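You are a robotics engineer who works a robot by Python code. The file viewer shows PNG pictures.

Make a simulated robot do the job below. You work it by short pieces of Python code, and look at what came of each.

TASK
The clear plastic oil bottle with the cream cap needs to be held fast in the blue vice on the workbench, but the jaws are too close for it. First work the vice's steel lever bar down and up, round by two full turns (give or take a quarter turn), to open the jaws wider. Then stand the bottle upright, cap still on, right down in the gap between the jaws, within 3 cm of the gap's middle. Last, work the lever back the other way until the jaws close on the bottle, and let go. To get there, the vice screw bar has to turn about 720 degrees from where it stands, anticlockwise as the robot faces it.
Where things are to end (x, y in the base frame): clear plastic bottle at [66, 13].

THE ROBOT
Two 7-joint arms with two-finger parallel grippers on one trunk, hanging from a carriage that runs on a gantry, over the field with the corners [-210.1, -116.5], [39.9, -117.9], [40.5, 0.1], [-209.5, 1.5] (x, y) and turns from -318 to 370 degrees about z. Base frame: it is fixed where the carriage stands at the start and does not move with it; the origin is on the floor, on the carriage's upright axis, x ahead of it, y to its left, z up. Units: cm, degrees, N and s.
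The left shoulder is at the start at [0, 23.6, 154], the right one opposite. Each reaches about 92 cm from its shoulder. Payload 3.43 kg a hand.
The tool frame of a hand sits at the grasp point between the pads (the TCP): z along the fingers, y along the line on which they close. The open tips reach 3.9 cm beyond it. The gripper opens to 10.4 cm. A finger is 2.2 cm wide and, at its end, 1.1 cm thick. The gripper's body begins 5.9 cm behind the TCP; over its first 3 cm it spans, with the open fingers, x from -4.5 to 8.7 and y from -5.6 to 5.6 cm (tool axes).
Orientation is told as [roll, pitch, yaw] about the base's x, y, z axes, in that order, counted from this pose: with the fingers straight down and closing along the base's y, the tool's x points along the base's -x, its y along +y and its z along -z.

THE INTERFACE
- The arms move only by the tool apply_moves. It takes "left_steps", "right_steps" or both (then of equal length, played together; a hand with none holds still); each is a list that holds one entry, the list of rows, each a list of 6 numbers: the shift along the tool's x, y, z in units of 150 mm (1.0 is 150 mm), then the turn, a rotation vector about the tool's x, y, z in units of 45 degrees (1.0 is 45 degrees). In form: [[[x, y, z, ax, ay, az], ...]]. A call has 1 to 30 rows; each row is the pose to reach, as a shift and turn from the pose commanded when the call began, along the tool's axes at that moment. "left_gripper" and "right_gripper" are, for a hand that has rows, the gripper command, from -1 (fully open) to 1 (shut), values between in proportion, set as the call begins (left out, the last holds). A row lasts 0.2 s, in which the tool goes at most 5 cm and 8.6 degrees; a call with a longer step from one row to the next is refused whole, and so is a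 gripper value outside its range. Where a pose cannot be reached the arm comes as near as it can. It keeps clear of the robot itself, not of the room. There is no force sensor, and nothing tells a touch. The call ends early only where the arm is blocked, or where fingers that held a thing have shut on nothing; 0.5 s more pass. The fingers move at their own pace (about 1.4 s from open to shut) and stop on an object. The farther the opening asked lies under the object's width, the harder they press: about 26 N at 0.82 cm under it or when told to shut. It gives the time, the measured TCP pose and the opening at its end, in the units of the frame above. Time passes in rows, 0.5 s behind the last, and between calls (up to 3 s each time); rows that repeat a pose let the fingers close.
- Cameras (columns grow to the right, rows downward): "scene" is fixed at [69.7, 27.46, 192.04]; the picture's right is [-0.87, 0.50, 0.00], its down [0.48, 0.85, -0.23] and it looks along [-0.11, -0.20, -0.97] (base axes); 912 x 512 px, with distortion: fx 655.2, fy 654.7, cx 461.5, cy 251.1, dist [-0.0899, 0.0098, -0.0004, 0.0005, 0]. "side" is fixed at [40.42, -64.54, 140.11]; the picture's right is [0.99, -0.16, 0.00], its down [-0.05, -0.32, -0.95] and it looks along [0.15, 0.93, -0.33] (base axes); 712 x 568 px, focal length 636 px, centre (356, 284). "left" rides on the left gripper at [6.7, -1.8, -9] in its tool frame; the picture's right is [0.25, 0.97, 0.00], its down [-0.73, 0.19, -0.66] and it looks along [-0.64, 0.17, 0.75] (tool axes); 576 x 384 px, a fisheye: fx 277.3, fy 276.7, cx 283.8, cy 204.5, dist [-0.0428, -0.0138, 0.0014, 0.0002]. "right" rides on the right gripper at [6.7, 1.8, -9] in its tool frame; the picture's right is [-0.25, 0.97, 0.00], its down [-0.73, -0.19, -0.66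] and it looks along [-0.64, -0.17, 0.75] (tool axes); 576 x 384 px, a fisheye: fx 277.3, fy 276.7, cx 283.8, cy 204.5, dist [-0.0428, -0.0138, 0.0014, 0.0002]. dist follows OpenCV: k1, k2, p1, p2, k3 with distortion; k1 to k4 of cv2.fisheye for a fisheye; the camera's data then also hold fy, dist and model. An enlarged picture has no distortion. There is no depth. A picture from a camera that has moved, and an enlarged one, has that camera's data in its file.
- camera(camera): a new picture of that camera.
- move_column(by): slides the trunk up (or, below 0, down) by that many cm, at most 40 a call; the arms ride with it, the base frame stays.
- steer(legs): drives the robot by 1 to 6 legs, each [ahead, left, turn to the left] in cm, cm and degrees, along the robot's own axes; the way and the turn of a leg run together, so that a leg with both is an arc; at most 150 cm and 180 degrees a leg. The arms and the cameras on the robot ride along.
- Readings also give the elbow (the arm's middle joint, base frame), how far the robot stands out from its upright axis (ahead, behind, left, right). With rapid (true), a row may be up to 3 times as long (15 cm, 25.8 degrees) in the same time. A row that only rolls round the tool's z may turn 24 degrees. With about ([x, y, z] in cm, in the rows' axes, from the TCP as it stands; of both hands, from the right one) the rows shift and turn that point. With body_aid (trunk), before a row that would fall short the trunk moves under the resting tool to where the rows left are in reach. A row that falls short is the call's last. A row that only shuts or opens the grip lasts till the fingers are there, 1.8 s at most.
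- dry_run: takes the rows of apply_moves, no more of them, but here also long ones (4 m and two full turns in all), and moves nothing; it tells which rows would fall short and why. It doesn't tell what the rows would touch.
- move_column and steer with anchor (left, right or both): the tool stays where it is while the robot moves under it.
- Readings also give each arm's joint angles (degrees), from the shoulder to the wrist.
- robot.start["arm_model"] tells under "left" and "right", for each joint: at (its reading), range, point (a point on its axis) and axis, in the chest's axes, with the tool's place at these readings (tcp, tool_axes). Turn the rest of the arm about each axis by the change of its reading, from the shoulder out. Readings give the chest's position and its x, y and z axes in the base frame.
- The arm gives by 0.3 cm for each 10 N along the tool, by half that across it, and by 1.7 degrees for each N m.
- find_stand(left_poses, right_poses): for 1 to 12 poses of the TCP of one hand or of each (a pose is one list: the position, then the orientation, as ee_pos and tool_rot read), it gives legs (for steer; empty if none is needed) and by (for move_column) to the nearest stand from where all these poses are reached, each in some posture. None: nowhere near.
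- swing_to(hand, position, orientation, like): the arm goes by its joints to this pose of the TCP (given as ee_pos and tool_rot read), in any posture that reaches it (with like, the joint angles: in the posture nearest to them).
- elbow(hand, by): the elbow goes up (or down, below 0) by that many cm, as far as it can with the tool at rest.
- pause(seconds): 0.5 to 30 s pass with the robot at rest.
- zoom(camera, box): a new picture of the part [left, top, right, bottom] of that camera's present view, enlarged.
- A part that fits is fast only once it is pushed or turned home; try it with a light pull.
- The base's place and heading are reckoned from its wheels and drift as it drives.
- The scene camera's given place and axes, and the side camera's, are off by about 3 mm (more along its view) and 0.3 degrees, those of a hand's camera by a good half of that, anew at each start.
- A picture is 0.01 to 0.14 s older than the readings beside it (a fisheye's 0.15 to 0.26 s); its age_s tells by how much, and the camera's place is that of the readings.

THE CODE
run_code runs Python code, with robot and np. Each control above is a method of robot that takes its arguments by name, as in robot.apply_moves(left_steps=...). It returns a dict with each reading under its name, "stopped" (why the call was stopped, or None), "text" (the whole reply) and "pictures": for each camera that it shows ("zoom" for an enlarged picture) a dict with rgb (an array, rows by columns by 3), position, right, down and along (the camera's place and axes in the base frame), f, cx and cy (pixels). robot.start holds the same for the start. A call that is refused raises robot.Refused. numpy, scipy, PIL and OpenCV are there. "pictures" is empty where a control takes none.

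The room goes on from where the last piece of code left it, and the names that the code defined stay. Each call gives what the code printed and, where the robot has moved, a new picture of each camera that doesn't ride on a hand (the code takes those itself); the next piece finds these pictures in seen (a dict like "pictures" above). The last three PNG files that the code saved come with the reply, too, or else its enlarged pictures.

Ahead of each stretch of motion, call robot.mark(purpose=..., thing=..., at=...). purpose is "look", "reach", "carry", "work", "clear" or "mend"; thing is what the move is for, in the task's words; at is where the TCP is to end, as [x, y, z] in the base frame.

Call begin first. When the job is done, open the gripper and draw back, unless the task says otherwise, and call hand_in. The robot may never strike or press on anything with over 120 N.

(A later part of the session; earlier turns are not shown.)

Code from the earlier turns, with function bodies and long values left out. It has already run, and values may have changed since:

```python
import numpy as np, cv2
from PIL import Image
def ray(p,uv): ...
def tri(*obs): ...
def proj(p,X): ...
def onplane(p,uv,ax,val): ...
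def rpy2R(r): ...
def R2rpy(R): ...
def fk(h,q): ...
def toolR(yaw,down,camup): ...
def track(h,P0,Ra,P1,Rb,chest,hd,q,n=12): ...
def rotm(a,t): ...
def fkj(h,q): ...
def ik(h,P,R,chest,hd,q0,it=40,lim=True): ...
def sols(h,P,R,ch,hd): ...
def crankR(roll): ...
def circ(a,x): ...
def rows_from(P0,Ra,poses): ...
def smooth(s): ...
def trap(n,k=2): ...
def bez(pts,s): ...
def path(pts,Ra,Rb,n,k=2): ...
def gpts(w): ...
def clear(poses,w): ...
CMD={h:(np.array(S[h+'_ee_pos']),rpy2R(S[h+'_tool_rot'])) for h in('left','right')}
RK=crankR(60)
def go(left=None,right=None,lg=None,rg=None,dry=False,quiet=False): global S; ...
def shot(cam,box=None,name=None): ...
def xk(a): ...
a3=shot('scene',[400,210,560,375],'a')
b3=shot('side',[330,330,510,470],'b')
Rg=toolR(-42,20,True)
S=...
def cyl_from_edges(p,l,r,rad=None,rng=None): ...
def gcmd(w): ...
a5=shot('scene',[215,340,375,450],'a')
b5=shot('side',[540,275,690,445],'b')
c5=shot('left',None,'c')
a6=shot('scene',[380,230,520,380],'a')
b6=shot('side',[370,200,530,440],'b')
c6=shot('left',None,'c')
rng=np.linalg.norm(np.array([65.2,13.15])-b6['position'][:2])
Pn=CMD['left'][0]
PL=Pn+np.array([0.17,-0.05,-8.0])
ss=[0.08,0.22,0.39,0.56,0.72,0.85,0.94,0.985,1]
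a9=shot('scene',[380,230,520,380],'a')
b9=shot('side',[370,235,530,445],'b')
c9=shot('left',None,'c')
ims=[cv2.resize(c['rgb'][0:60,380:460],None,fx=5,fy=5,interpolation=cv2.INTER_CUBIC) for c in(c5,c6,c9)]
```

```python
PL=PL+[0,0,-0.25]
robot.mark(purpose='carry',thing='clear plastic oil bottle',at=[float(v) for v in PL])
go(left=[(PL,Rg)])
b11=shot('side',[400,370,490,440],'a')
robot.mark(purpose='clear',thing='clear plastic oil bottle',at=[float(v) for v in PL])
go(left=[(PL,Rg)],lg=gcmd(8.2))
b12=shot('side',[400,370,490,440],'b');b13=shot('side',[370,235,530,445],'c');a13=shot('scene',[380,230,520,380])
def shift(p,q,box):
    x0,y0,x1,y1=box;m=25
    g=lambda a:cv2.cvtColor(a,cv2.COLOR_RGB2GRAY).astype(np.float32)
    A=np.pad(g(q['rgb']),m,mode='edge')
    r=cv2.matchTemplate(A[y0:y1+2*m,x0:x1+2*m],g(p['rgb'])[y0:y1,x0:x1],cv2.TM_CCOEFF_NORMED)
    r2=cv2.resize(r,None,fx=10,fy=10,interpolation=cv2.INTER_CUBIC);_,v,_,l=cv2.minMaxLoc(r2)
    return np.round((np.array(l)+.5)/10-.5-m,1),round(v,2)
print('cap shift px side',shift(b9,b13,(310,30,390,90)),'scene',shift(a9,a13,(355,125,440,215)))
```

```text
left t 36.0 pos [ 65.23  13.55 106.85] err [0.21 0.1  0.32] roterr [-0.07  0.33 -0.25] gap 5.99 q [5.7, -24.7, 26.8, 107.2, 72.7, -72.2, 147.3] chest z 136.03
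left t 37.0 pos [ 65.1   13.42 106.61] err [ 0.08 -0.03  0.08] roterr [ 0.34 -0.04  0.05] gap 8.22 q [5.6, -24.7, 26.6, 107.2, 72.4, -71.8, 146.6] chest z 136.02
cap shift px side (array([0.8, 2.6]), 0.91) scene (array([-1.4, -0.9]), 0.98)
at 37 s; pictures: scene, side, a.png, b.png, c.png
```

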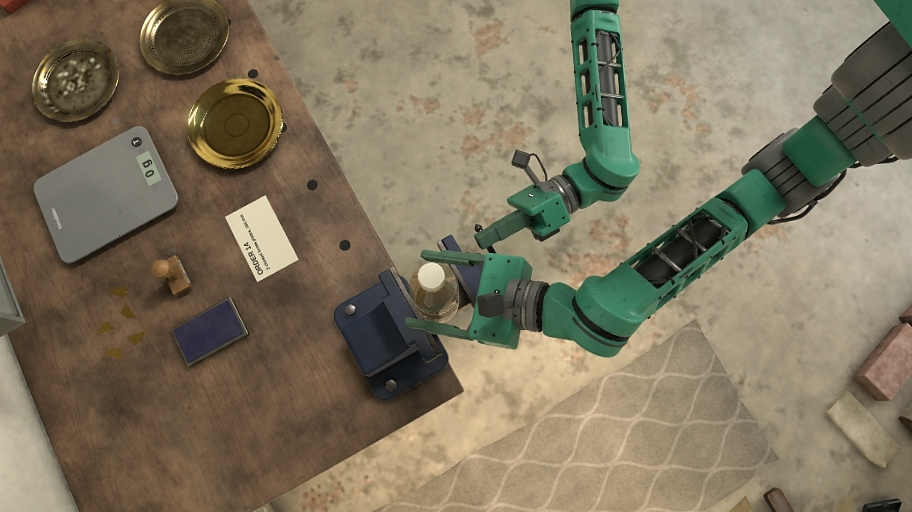

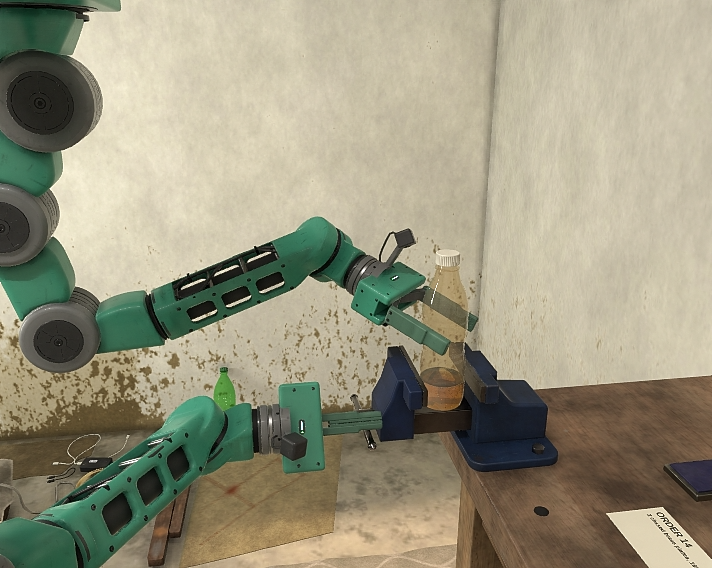

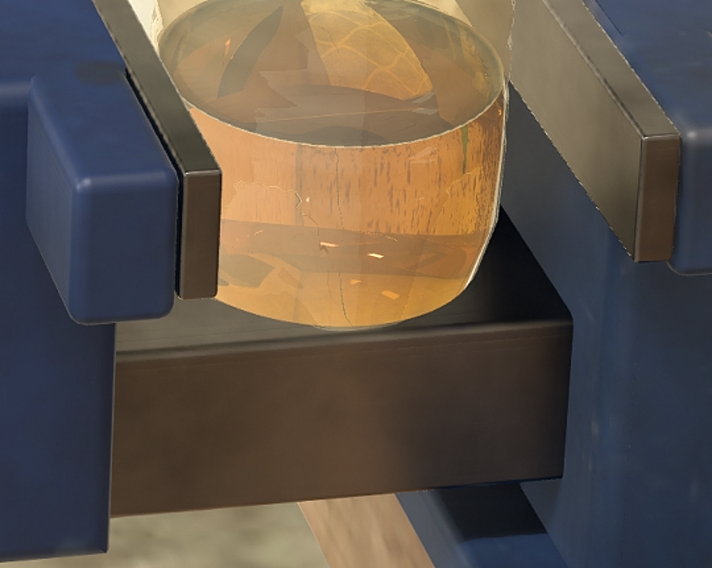

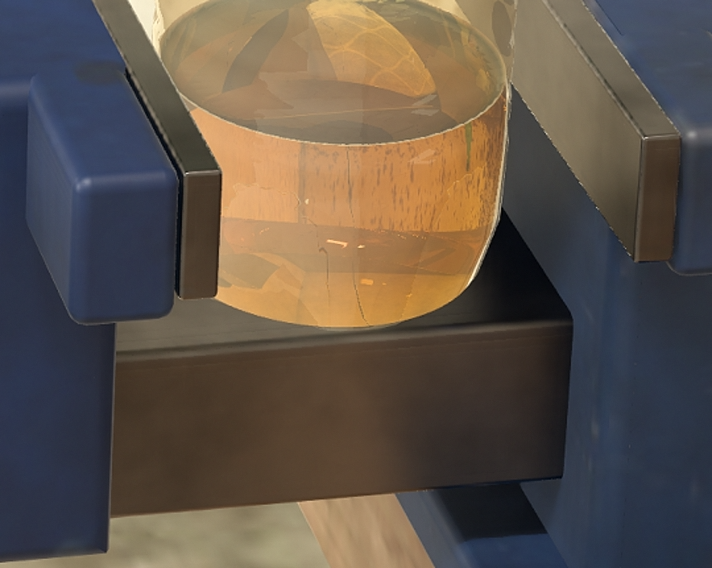

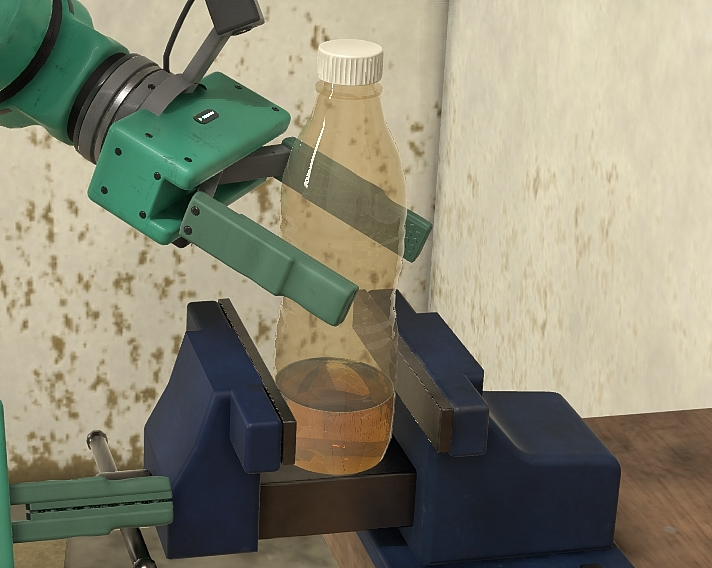

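```python
END=np.array([56.5,27,113.])
ret=path([PL,PL-8*Rg[:,2],PL-12*Rg[:,2],END],Rg,Rg,9)
for p,_ in ret: print((Rg.T@(np.array([65.5,13.1,p[2]-1.3])-p)).round(1),end=' ')
print()
cir=[(circ(a,54.2),RK) for a in range(20,-360,-20)]
go(left=ret+[ret[-1]]*len(cir),right=[CMD['right']]*len(ret)+cir,dry=True)
robot.mark(purpose='clear',thing='clear plastic oil bottle',at=[float(v) for v in END])
go(left=ret,lg=-1)
a14=shot('scene',[380,210,560,380],'a');b14=shot('side',[370,235,530,445],'b');b15=shot('side',[400,370,490,440],'c')
print(shift(b13,b14,(310,30,390,90)))
```

```text
[-0.7 -0.1  2. ] [ 0.  -0.   3.8] [0.9 0.  6.3] [1.7 0.3 8.4] [ 2.4  0.8 10.4] [ 3.   1.5 12.1] [ 3.6  2.7 13.8] [ 4.   3.7 14.9] [ 4.2  4.3 15.5] 
every row is in reach
left t 39.2 pos [ 56.59  27.08 112.98] err [ 0.09  0.08 -0.02] roterr [ 0.31 -0.01 -0.04] gap 10.38 q [33.5, -30.1, 31.0, 117.7, 99.2, -106.3, 155.2] chest z 135.97
(array([-0.1, -0.1]), 0.97)
at 39 s; pictures: scene, side, a.png, b.png, c.png
```

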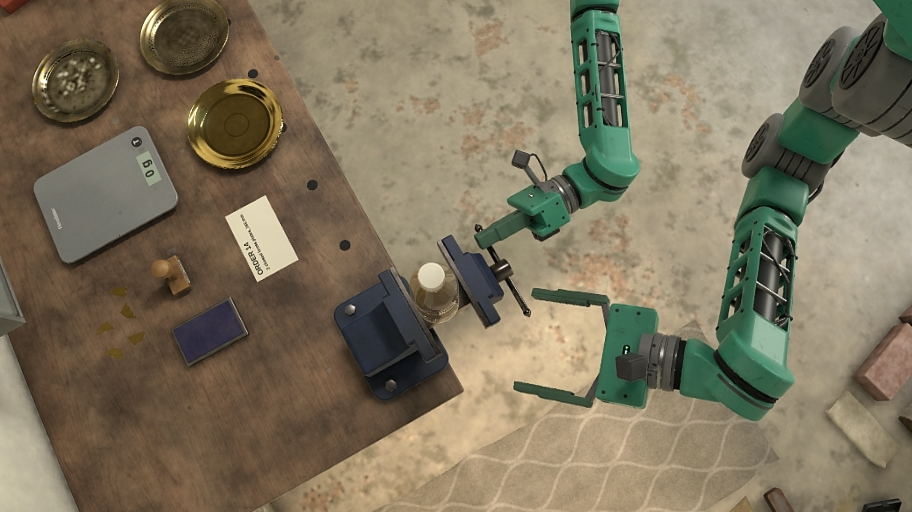

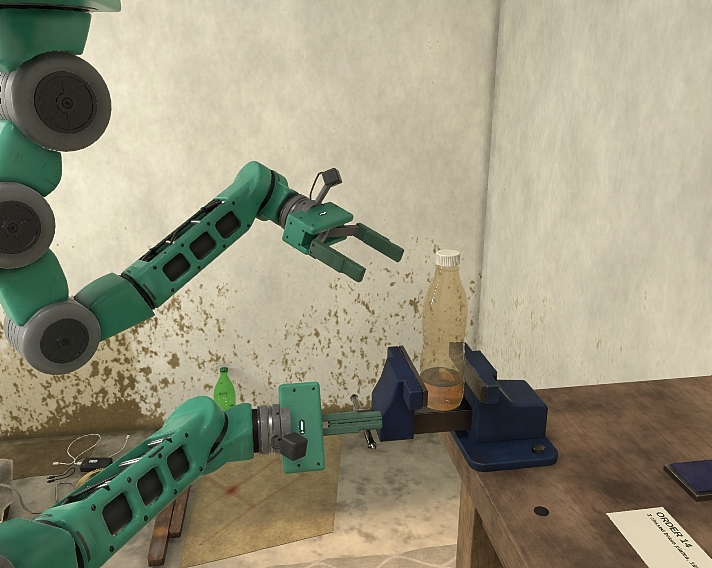

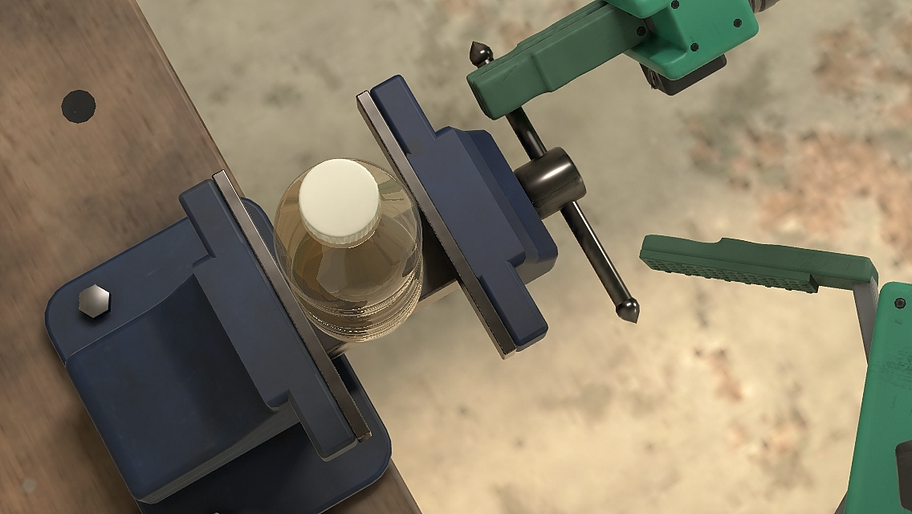

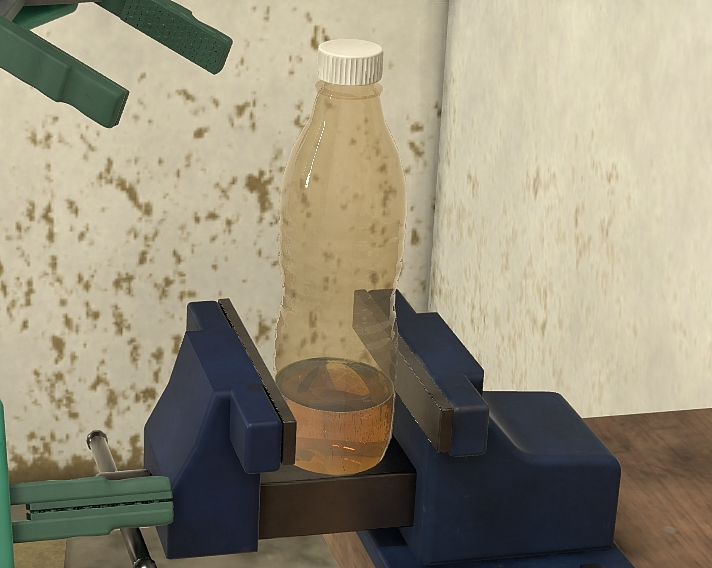

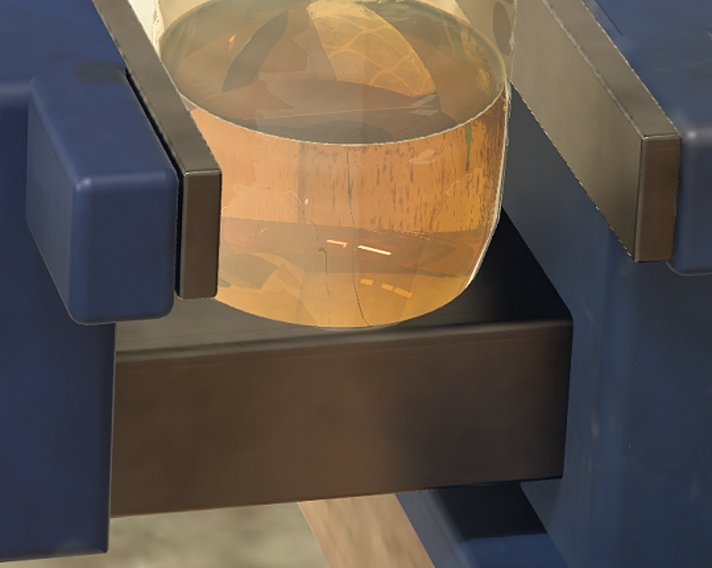

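```python
def xc(a): return 53.85+0.6*(23-a)/360
ACUR=-440
robot.mark(purpose='work',thing="the vice's steel lever bar",at=[float(v) for v in circ(ACUR,xc(ACUR))])
go(right=[(circ(a,xc(a)),RK) for a in 28+(ACUR-28)*trap(28,2)])
a16=shot('scene',[392,258,478,344],'a');b16=shot('side',[370,235,530,445],'b');b17=shot('side',[400,370,490,440],'c')
print('cap',shift(b14,b16,(310,30,390,90)),'foot',shift(b15,b17,(420,150,520,320)))
```

```text
right t 45.1 pos [54.55 12.05 86.69] err [-0.07  0.02  0.05] roterr [-0.   -0.09 -0.35] gap 0.01 q [-64.5, 8.0, -8.2, 69.2, 58.0, 78.7, 150.7] chest z 135.83
cap (array([-0.1,  0.1]), 0.99) foot (array([0.1, 0.2]), 1.0)
at 45 s; pictures: scene, side, a.png, b.png, c.png
```

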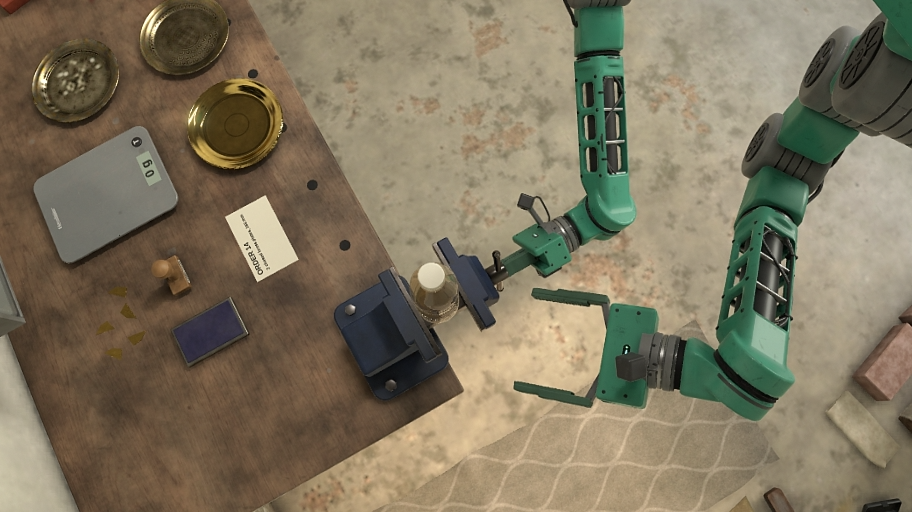

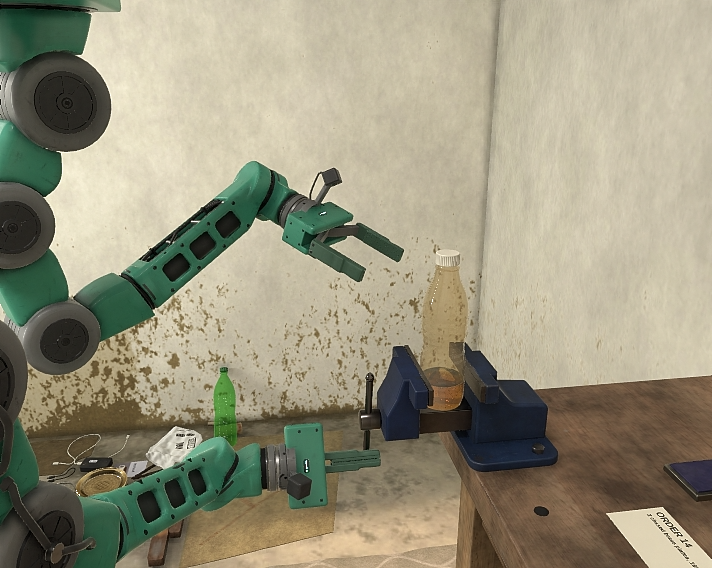

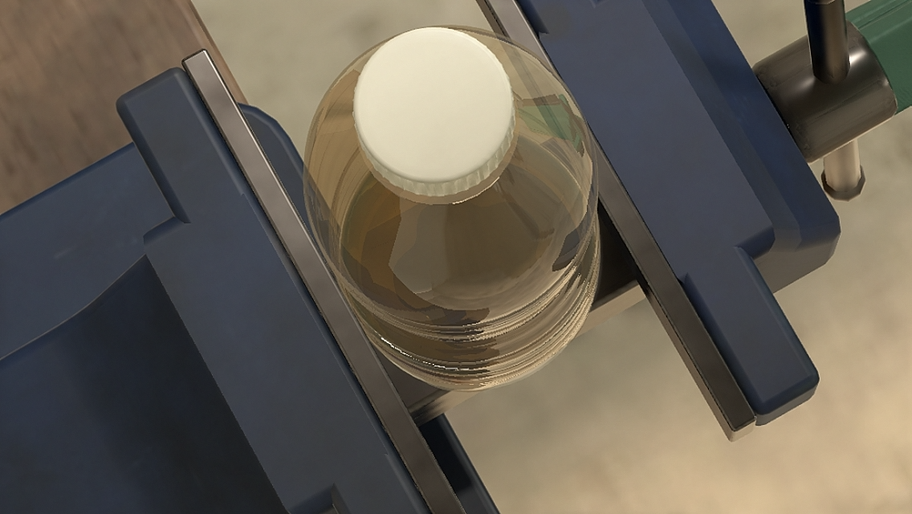

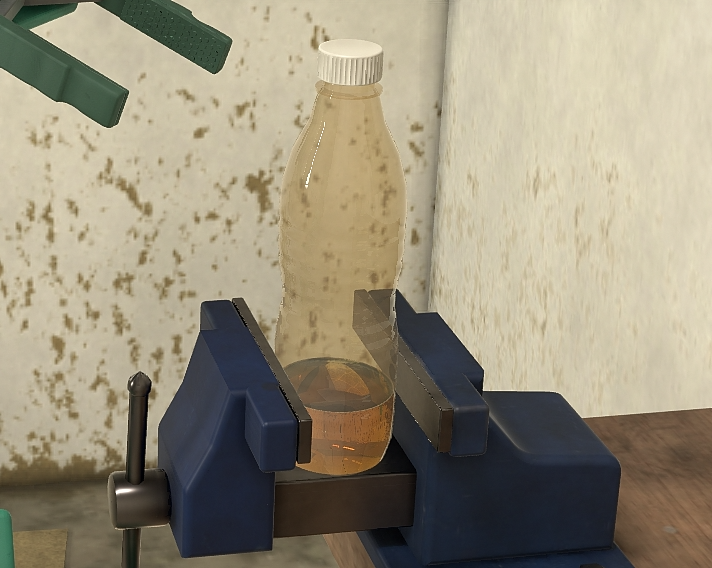

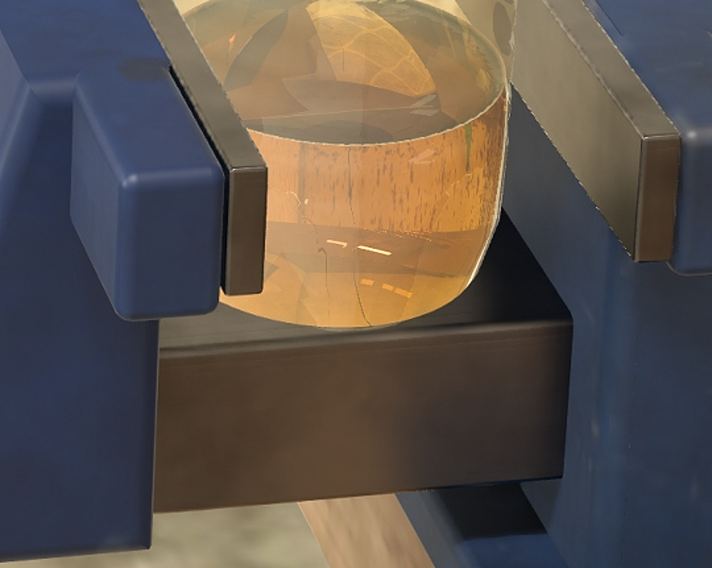

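```python
CAPBOX=[405,235,495,305];FB=[400,370,490,440]
cap0=shot('side',CAPBOX);foot0=b17
def lag():
    a=np.radians(ACUR);t=-np.array([0,np.sin(a),np.cos(a)])
    return float((CMD['right'][0]-np.array(S['right_ee_pos']))@t)
import io,contextlib
def step(d,n=2):
    global ACUR
    ps=[(circ(a,xc(a)),RK) for a in ACUR-d*np.arange(1,n+1)/n];ACUR-=d
    with contextlib.redirect_stdout(io.StringIO()): go(right=ps)
    cp=shot('side',CAPBOX);ft=shot('side',FB)
    cs=shift(cap0,cp,(230,90,470,280))[0];fs=shift(foot0,ft,(420,150,520,320))[0];js=shift(foot0,ft,(100,150,250,330))[0]
    print(ACUR,'t',S['time'],'lag',round(lag(),2),'cap',cs,'foot',fs,'jaw',js,S['stopped'])
    return cs,fs,js
robot.mark(purpose='work',thing="the vice's steel lever bar",at=[float(v) for v in circ(-570,xc(-570))])
for i in range(16):
    cs,fs,js=step(11,1)
    if S['stopped'] or lag()>0.22 or abs(cs[0])>1.5: break
shot('side',[340,235,530,465],'b');shot('right',None,'c');
```

```text
-451 t 46.4 lag -0.15 cap [-0.1  0.1] foot [ 0.1 -0.1] jaw [1.2 0.1] None
-462 t 47.0 lag -0.06 cap [-0.1  0.1] foot [ 0.1 -0.1] jaw [ 1.8 -0.1] None
-473 t 47.7 lag -0.19 cap [0.2 0.1] foot [0.1 0.2] jaw [ 2.9 -0.1] None
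-484 t 48.5 lag -0.09 cap [0.6 0.1] foot [0.6 0.2] jaw [ 3.9 -0.1] None
-495 t 49.1 lag 0.11 cap [0.8 0.1] foot [0.9 0.1] jaw [ 4.6 -0.1] None
-506 t 49.8 lag 0.48 cap [0.9 0.2] foot [0.9 0.4] jaw [ 5.1 -0.1] None
at 50 s; pictures: scene, side, b.png, c.png
```

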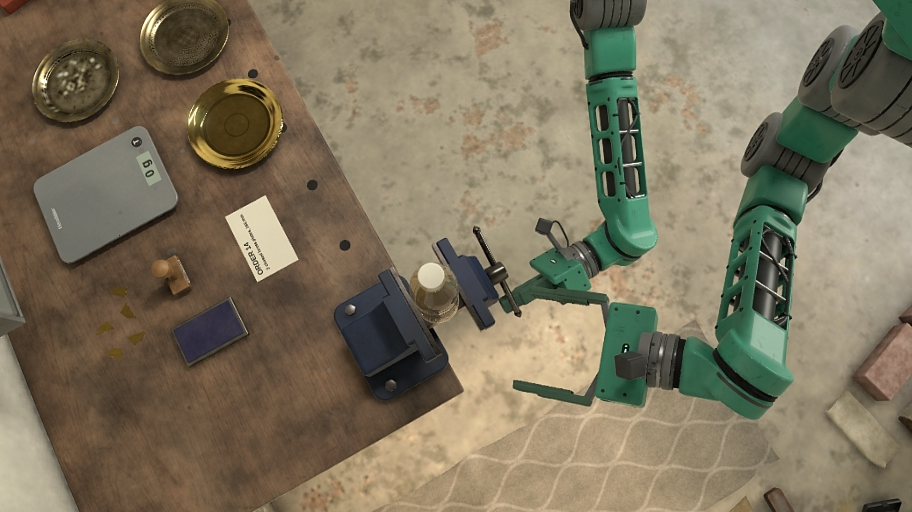

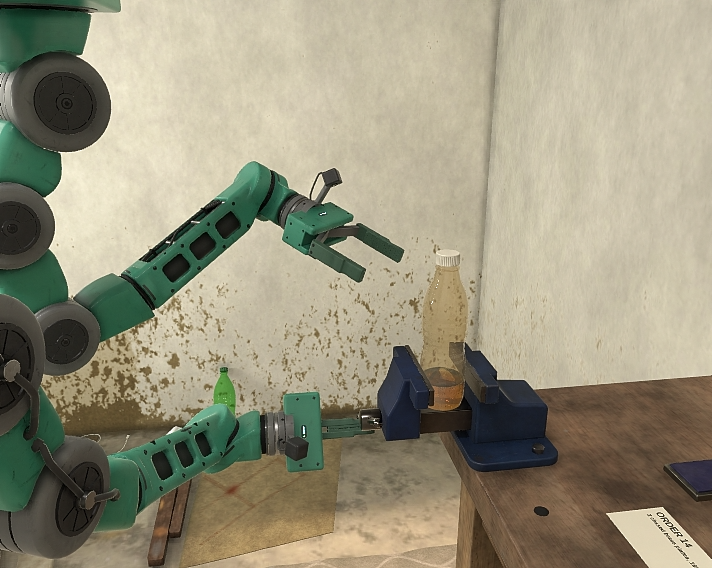

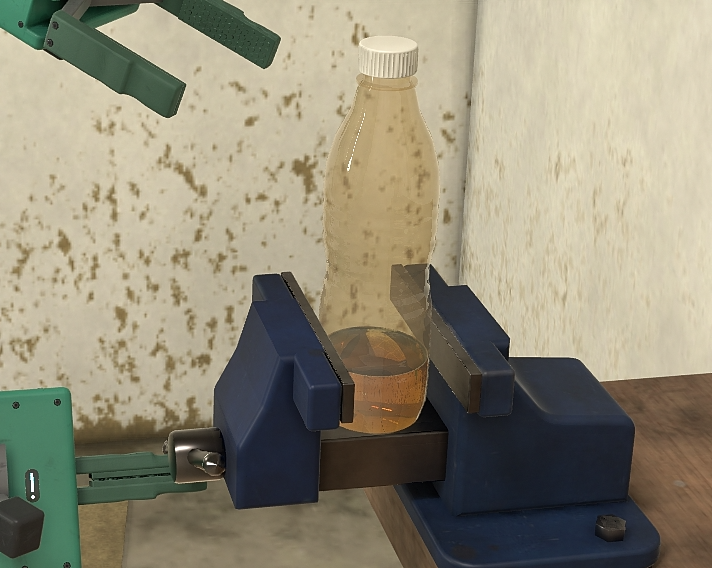

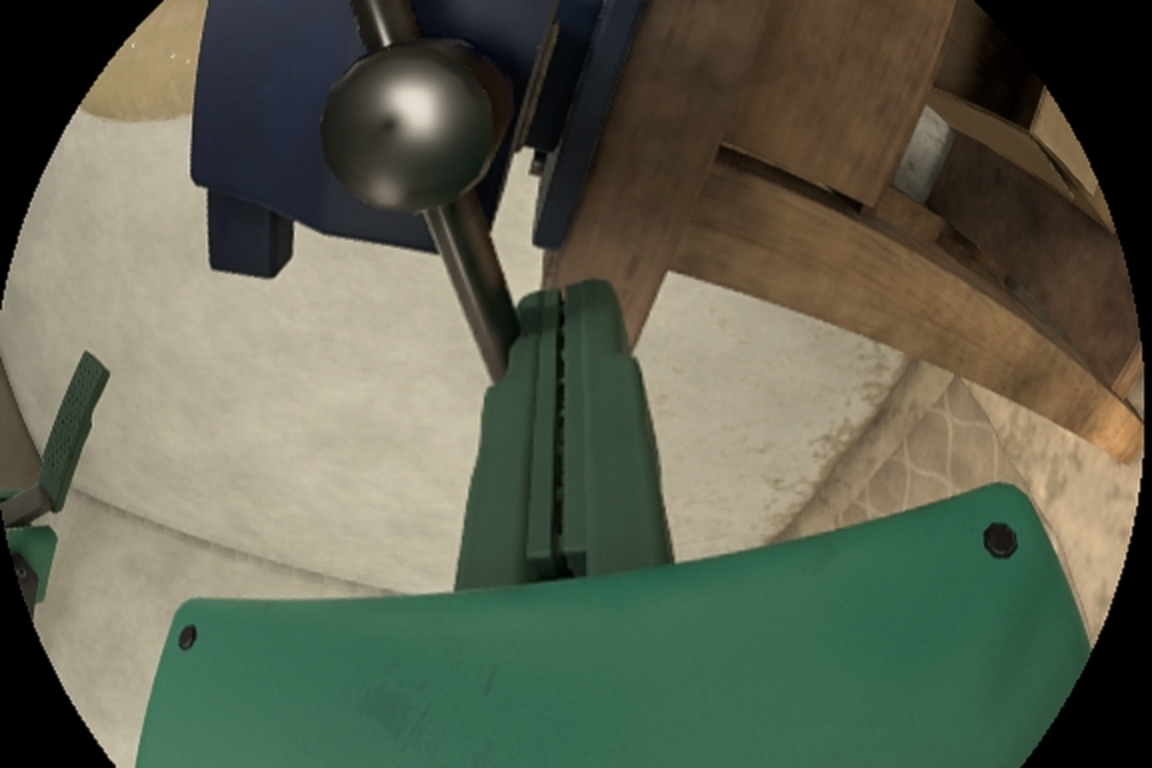

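```python
print(S['right_ee_pos'],S['right_tool_rot'],CMD['right'][0],S['chest position'])
r=robot.camera(camera='right');print(r['text'][:600])
cpz=r['pictures']['right'];print('tcp from cam',cpz['position']-RK@np.array([6.7,1.8,-9]))
ftl=shot('side',FB);lev=shot('side',[335,385,425,455],'a');al=shot('scene',[380,210,560,380],'b')
print(shift(foot0,ftl,(100,150,250,330)))
```

```text
[54.86, 17.69, 88.85] [-89.6, 30.2, 89.7] [54.73 18.04 89.19] [15.89, -0.18, 135.91]
taken
tcp from cam [54.6  17.65 88.97]
(array([ 5.1, -0.1]), 0.98)
at 50 s; pictures: a.png, b.png
```

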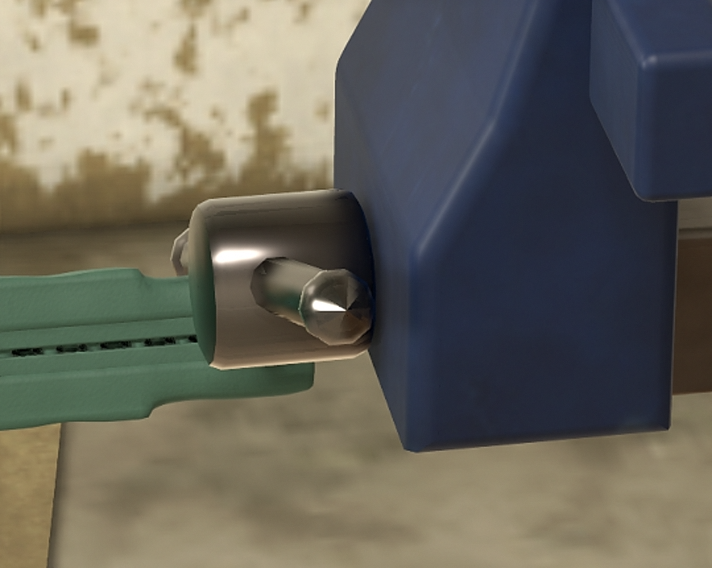

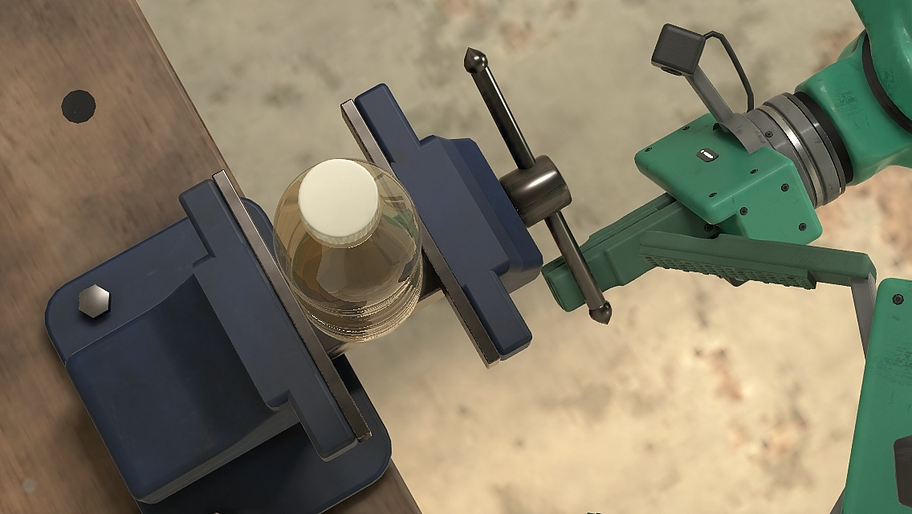

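```python
robot.mark(purpose='clear',thing="the vice's steel lever bar",at=[44.0,15.0,87.5])
X=CMD['right'][0][0]
go(right=[(circ(ACUR+d,X),RK) for d in (4,9,16,22)])
ft2=shot('side',FB);lev2=shot('side',[335,385,425,455],'a');al2=shot('scene',[380,210,560,380],'b');shot('right',None,'c')
print('jaw',shift(foot0,ft2,(100,150,250,330)),'foot',shift(foot0,ft2,(420,150,520,320)),'ball',shift(lev,lev2,(295,265,380,350)))
```

```text
right t 51.1 pos [54.72 16.58 87.64] err [-0.01  0.15  0.06] roterr [ 0.1 -0.  -0.2] gap 0.01 q [-66.8, 15.2, -7.9, 61.5, 58.0, 81.2, 149.7] chest z 135.95
jaw (array([ 5.2, -0.1]), 0.98) foot (array([1.2, 0.4]), 1.0) ball (array([ 0.9, 12.5]), 0.9)
at 51 s; pictures: scene, side, a.png, b.png, c.png
```

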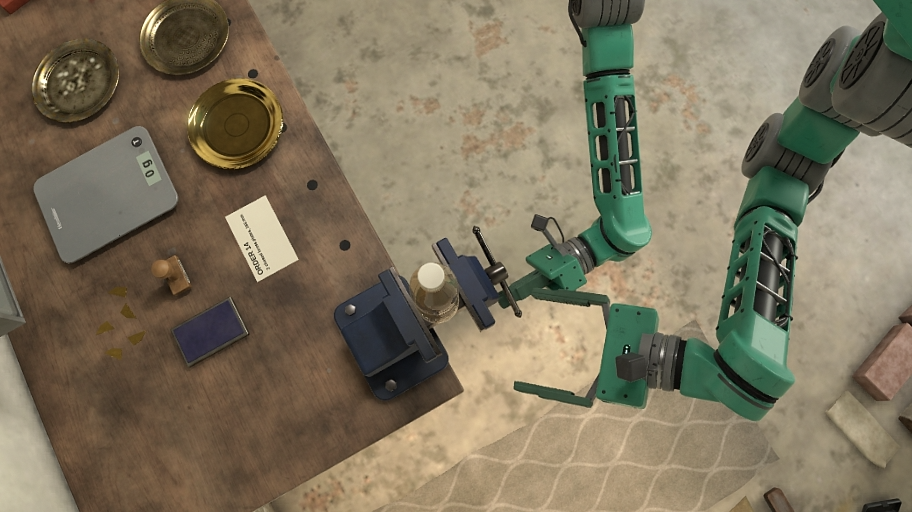

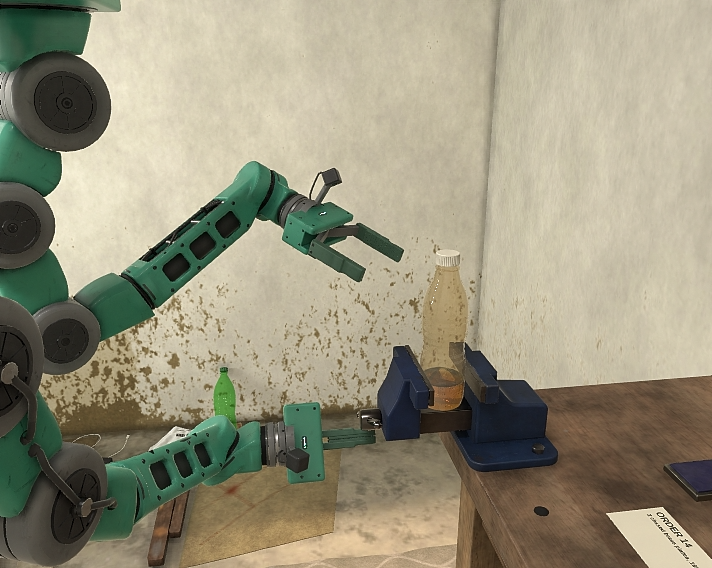

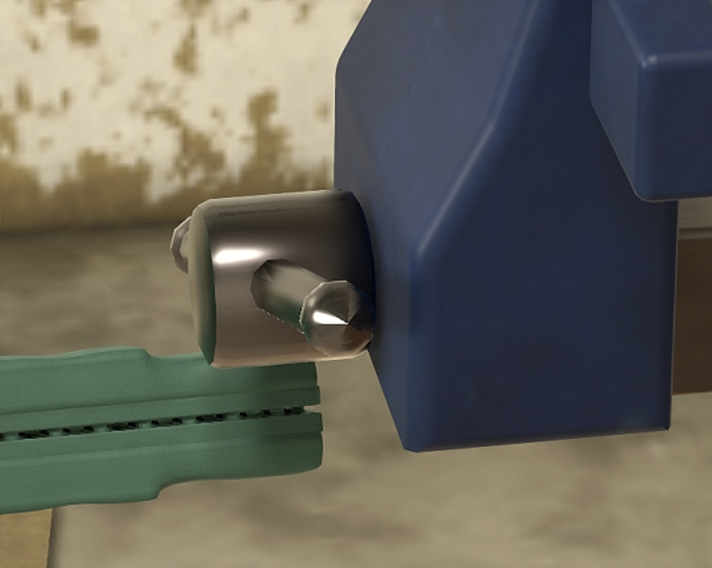

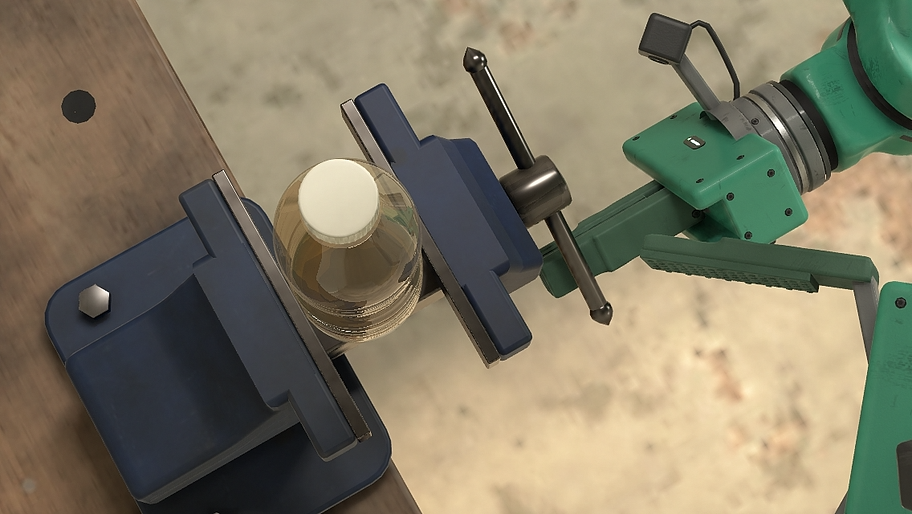

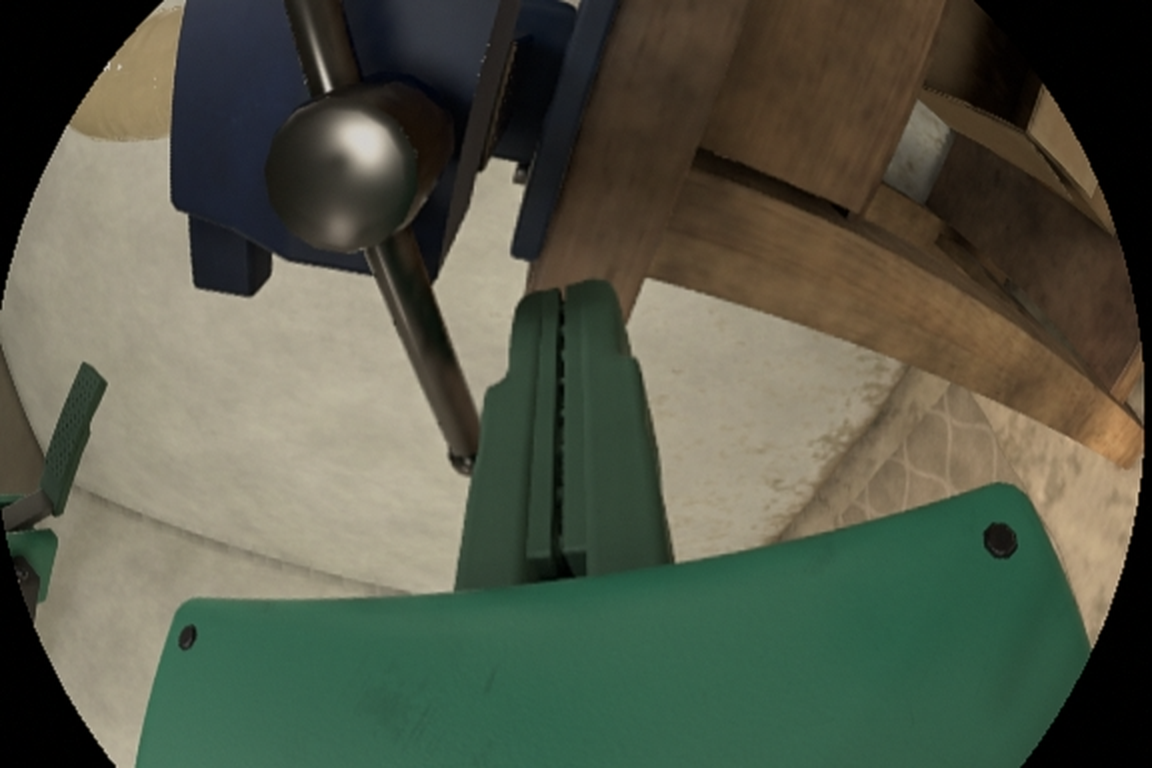

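```python
P0=CMD['right'][0];P1=P0+[-4,-1,0];P2=np.array([43.0,11.5,88.5])
robot.mark(purpose='clear',thing="the vice's steel lever bar",at=[float(v) for v in P2])
w1=path([P0,P1],RK,RK,2,0);w2=path([P1,P2],RK,RK,7,1)
go(right=w1+w2,dry=True)
go(right=w1);go(right=w2,rg=-1)
ft3=shot('side',FB);lev3=shot('side',[335,385,425,455])
af=shot('scene',[380,230,520,380],'a');bf=shot('side',[370,235,530,445],'b')
print('jaw',shift(foot0,ft3,(100,150,250,330)),'ball',shift(lev2,lev3,(300,280,380,355)))
s1=shift(a9,af,(355,125,440,215))[0];s2=shift(b9,bf,(310,30,390,90))[0]
print('cap',tri((af,np.array((394,157))+s1),(bf,np.array((350,46))+s2)))
```

```text
every row is in reach
right t 51.9 pos [50.74 15.52 87.6 ] err [0.01 0.09 0.02] roterr [-0.1  0.  -0.1] gap 0.01 q [-71.3, 9.8, -7.0, 67.2, 58.3, 86.3, 145.9] chest z 135.95
right t 53.8 pos [43.09 11.71 88.56] err [0.09 0.21 0.06] roterr [-0.2   0.17  0.2 ] gap 10.4 q [-81.0, -3.1, -4.7, 80.9, 57.8, 97.5, 137.2] chest z 135.95
jaw (array([ 5.2, -0.1]), 0.98) ball (array([0.1, 0.1]), 0.99)
cap (array([ 65.48,  13.1 , 116.53]), [0.11, 0.11])
at 54 s; pictures: scene, side, a.png, b.png
```

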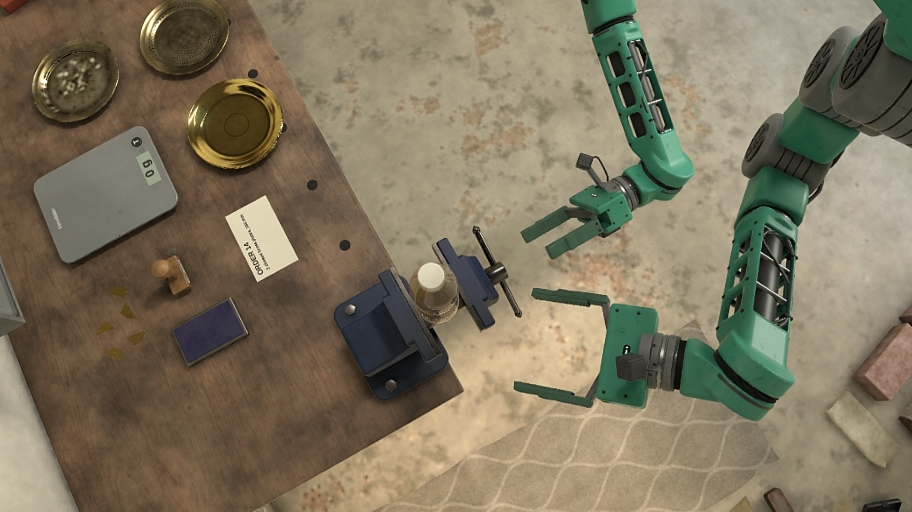

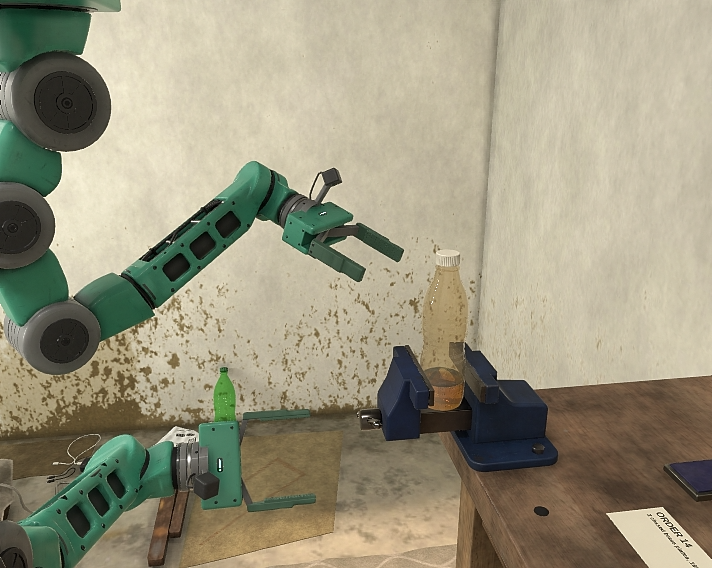

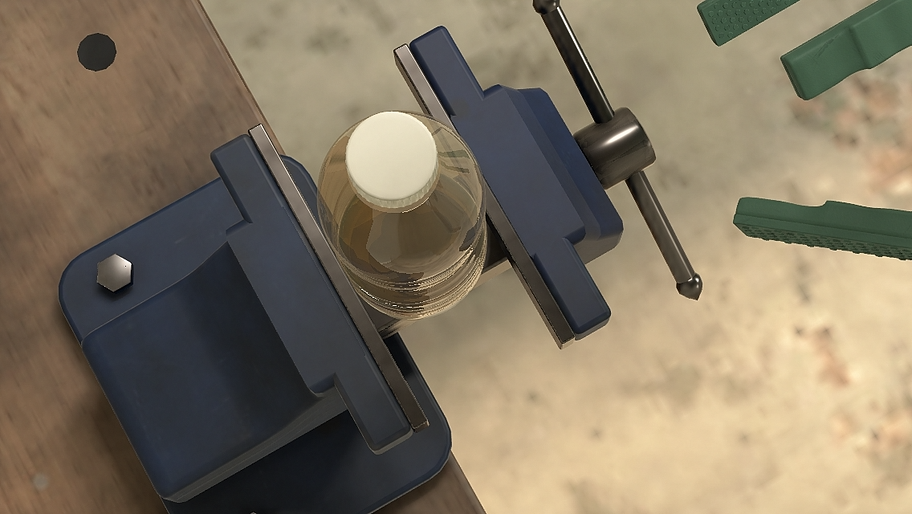

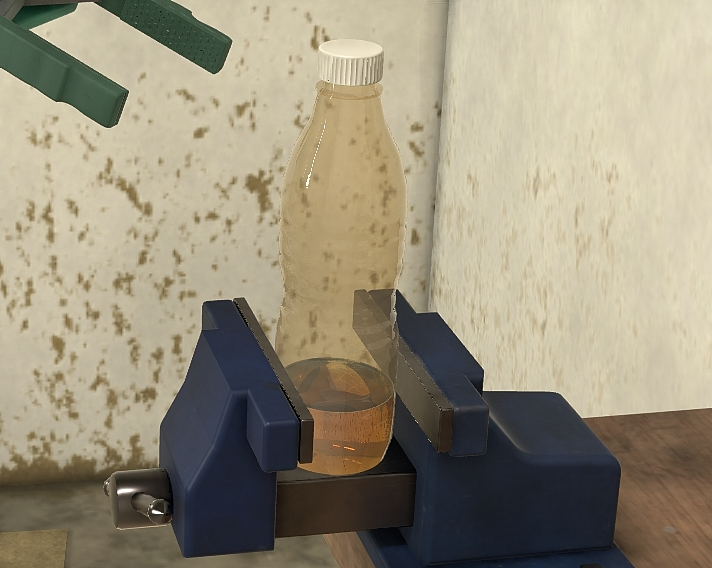

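Request:
hand_in()

```text
Handed in.
```

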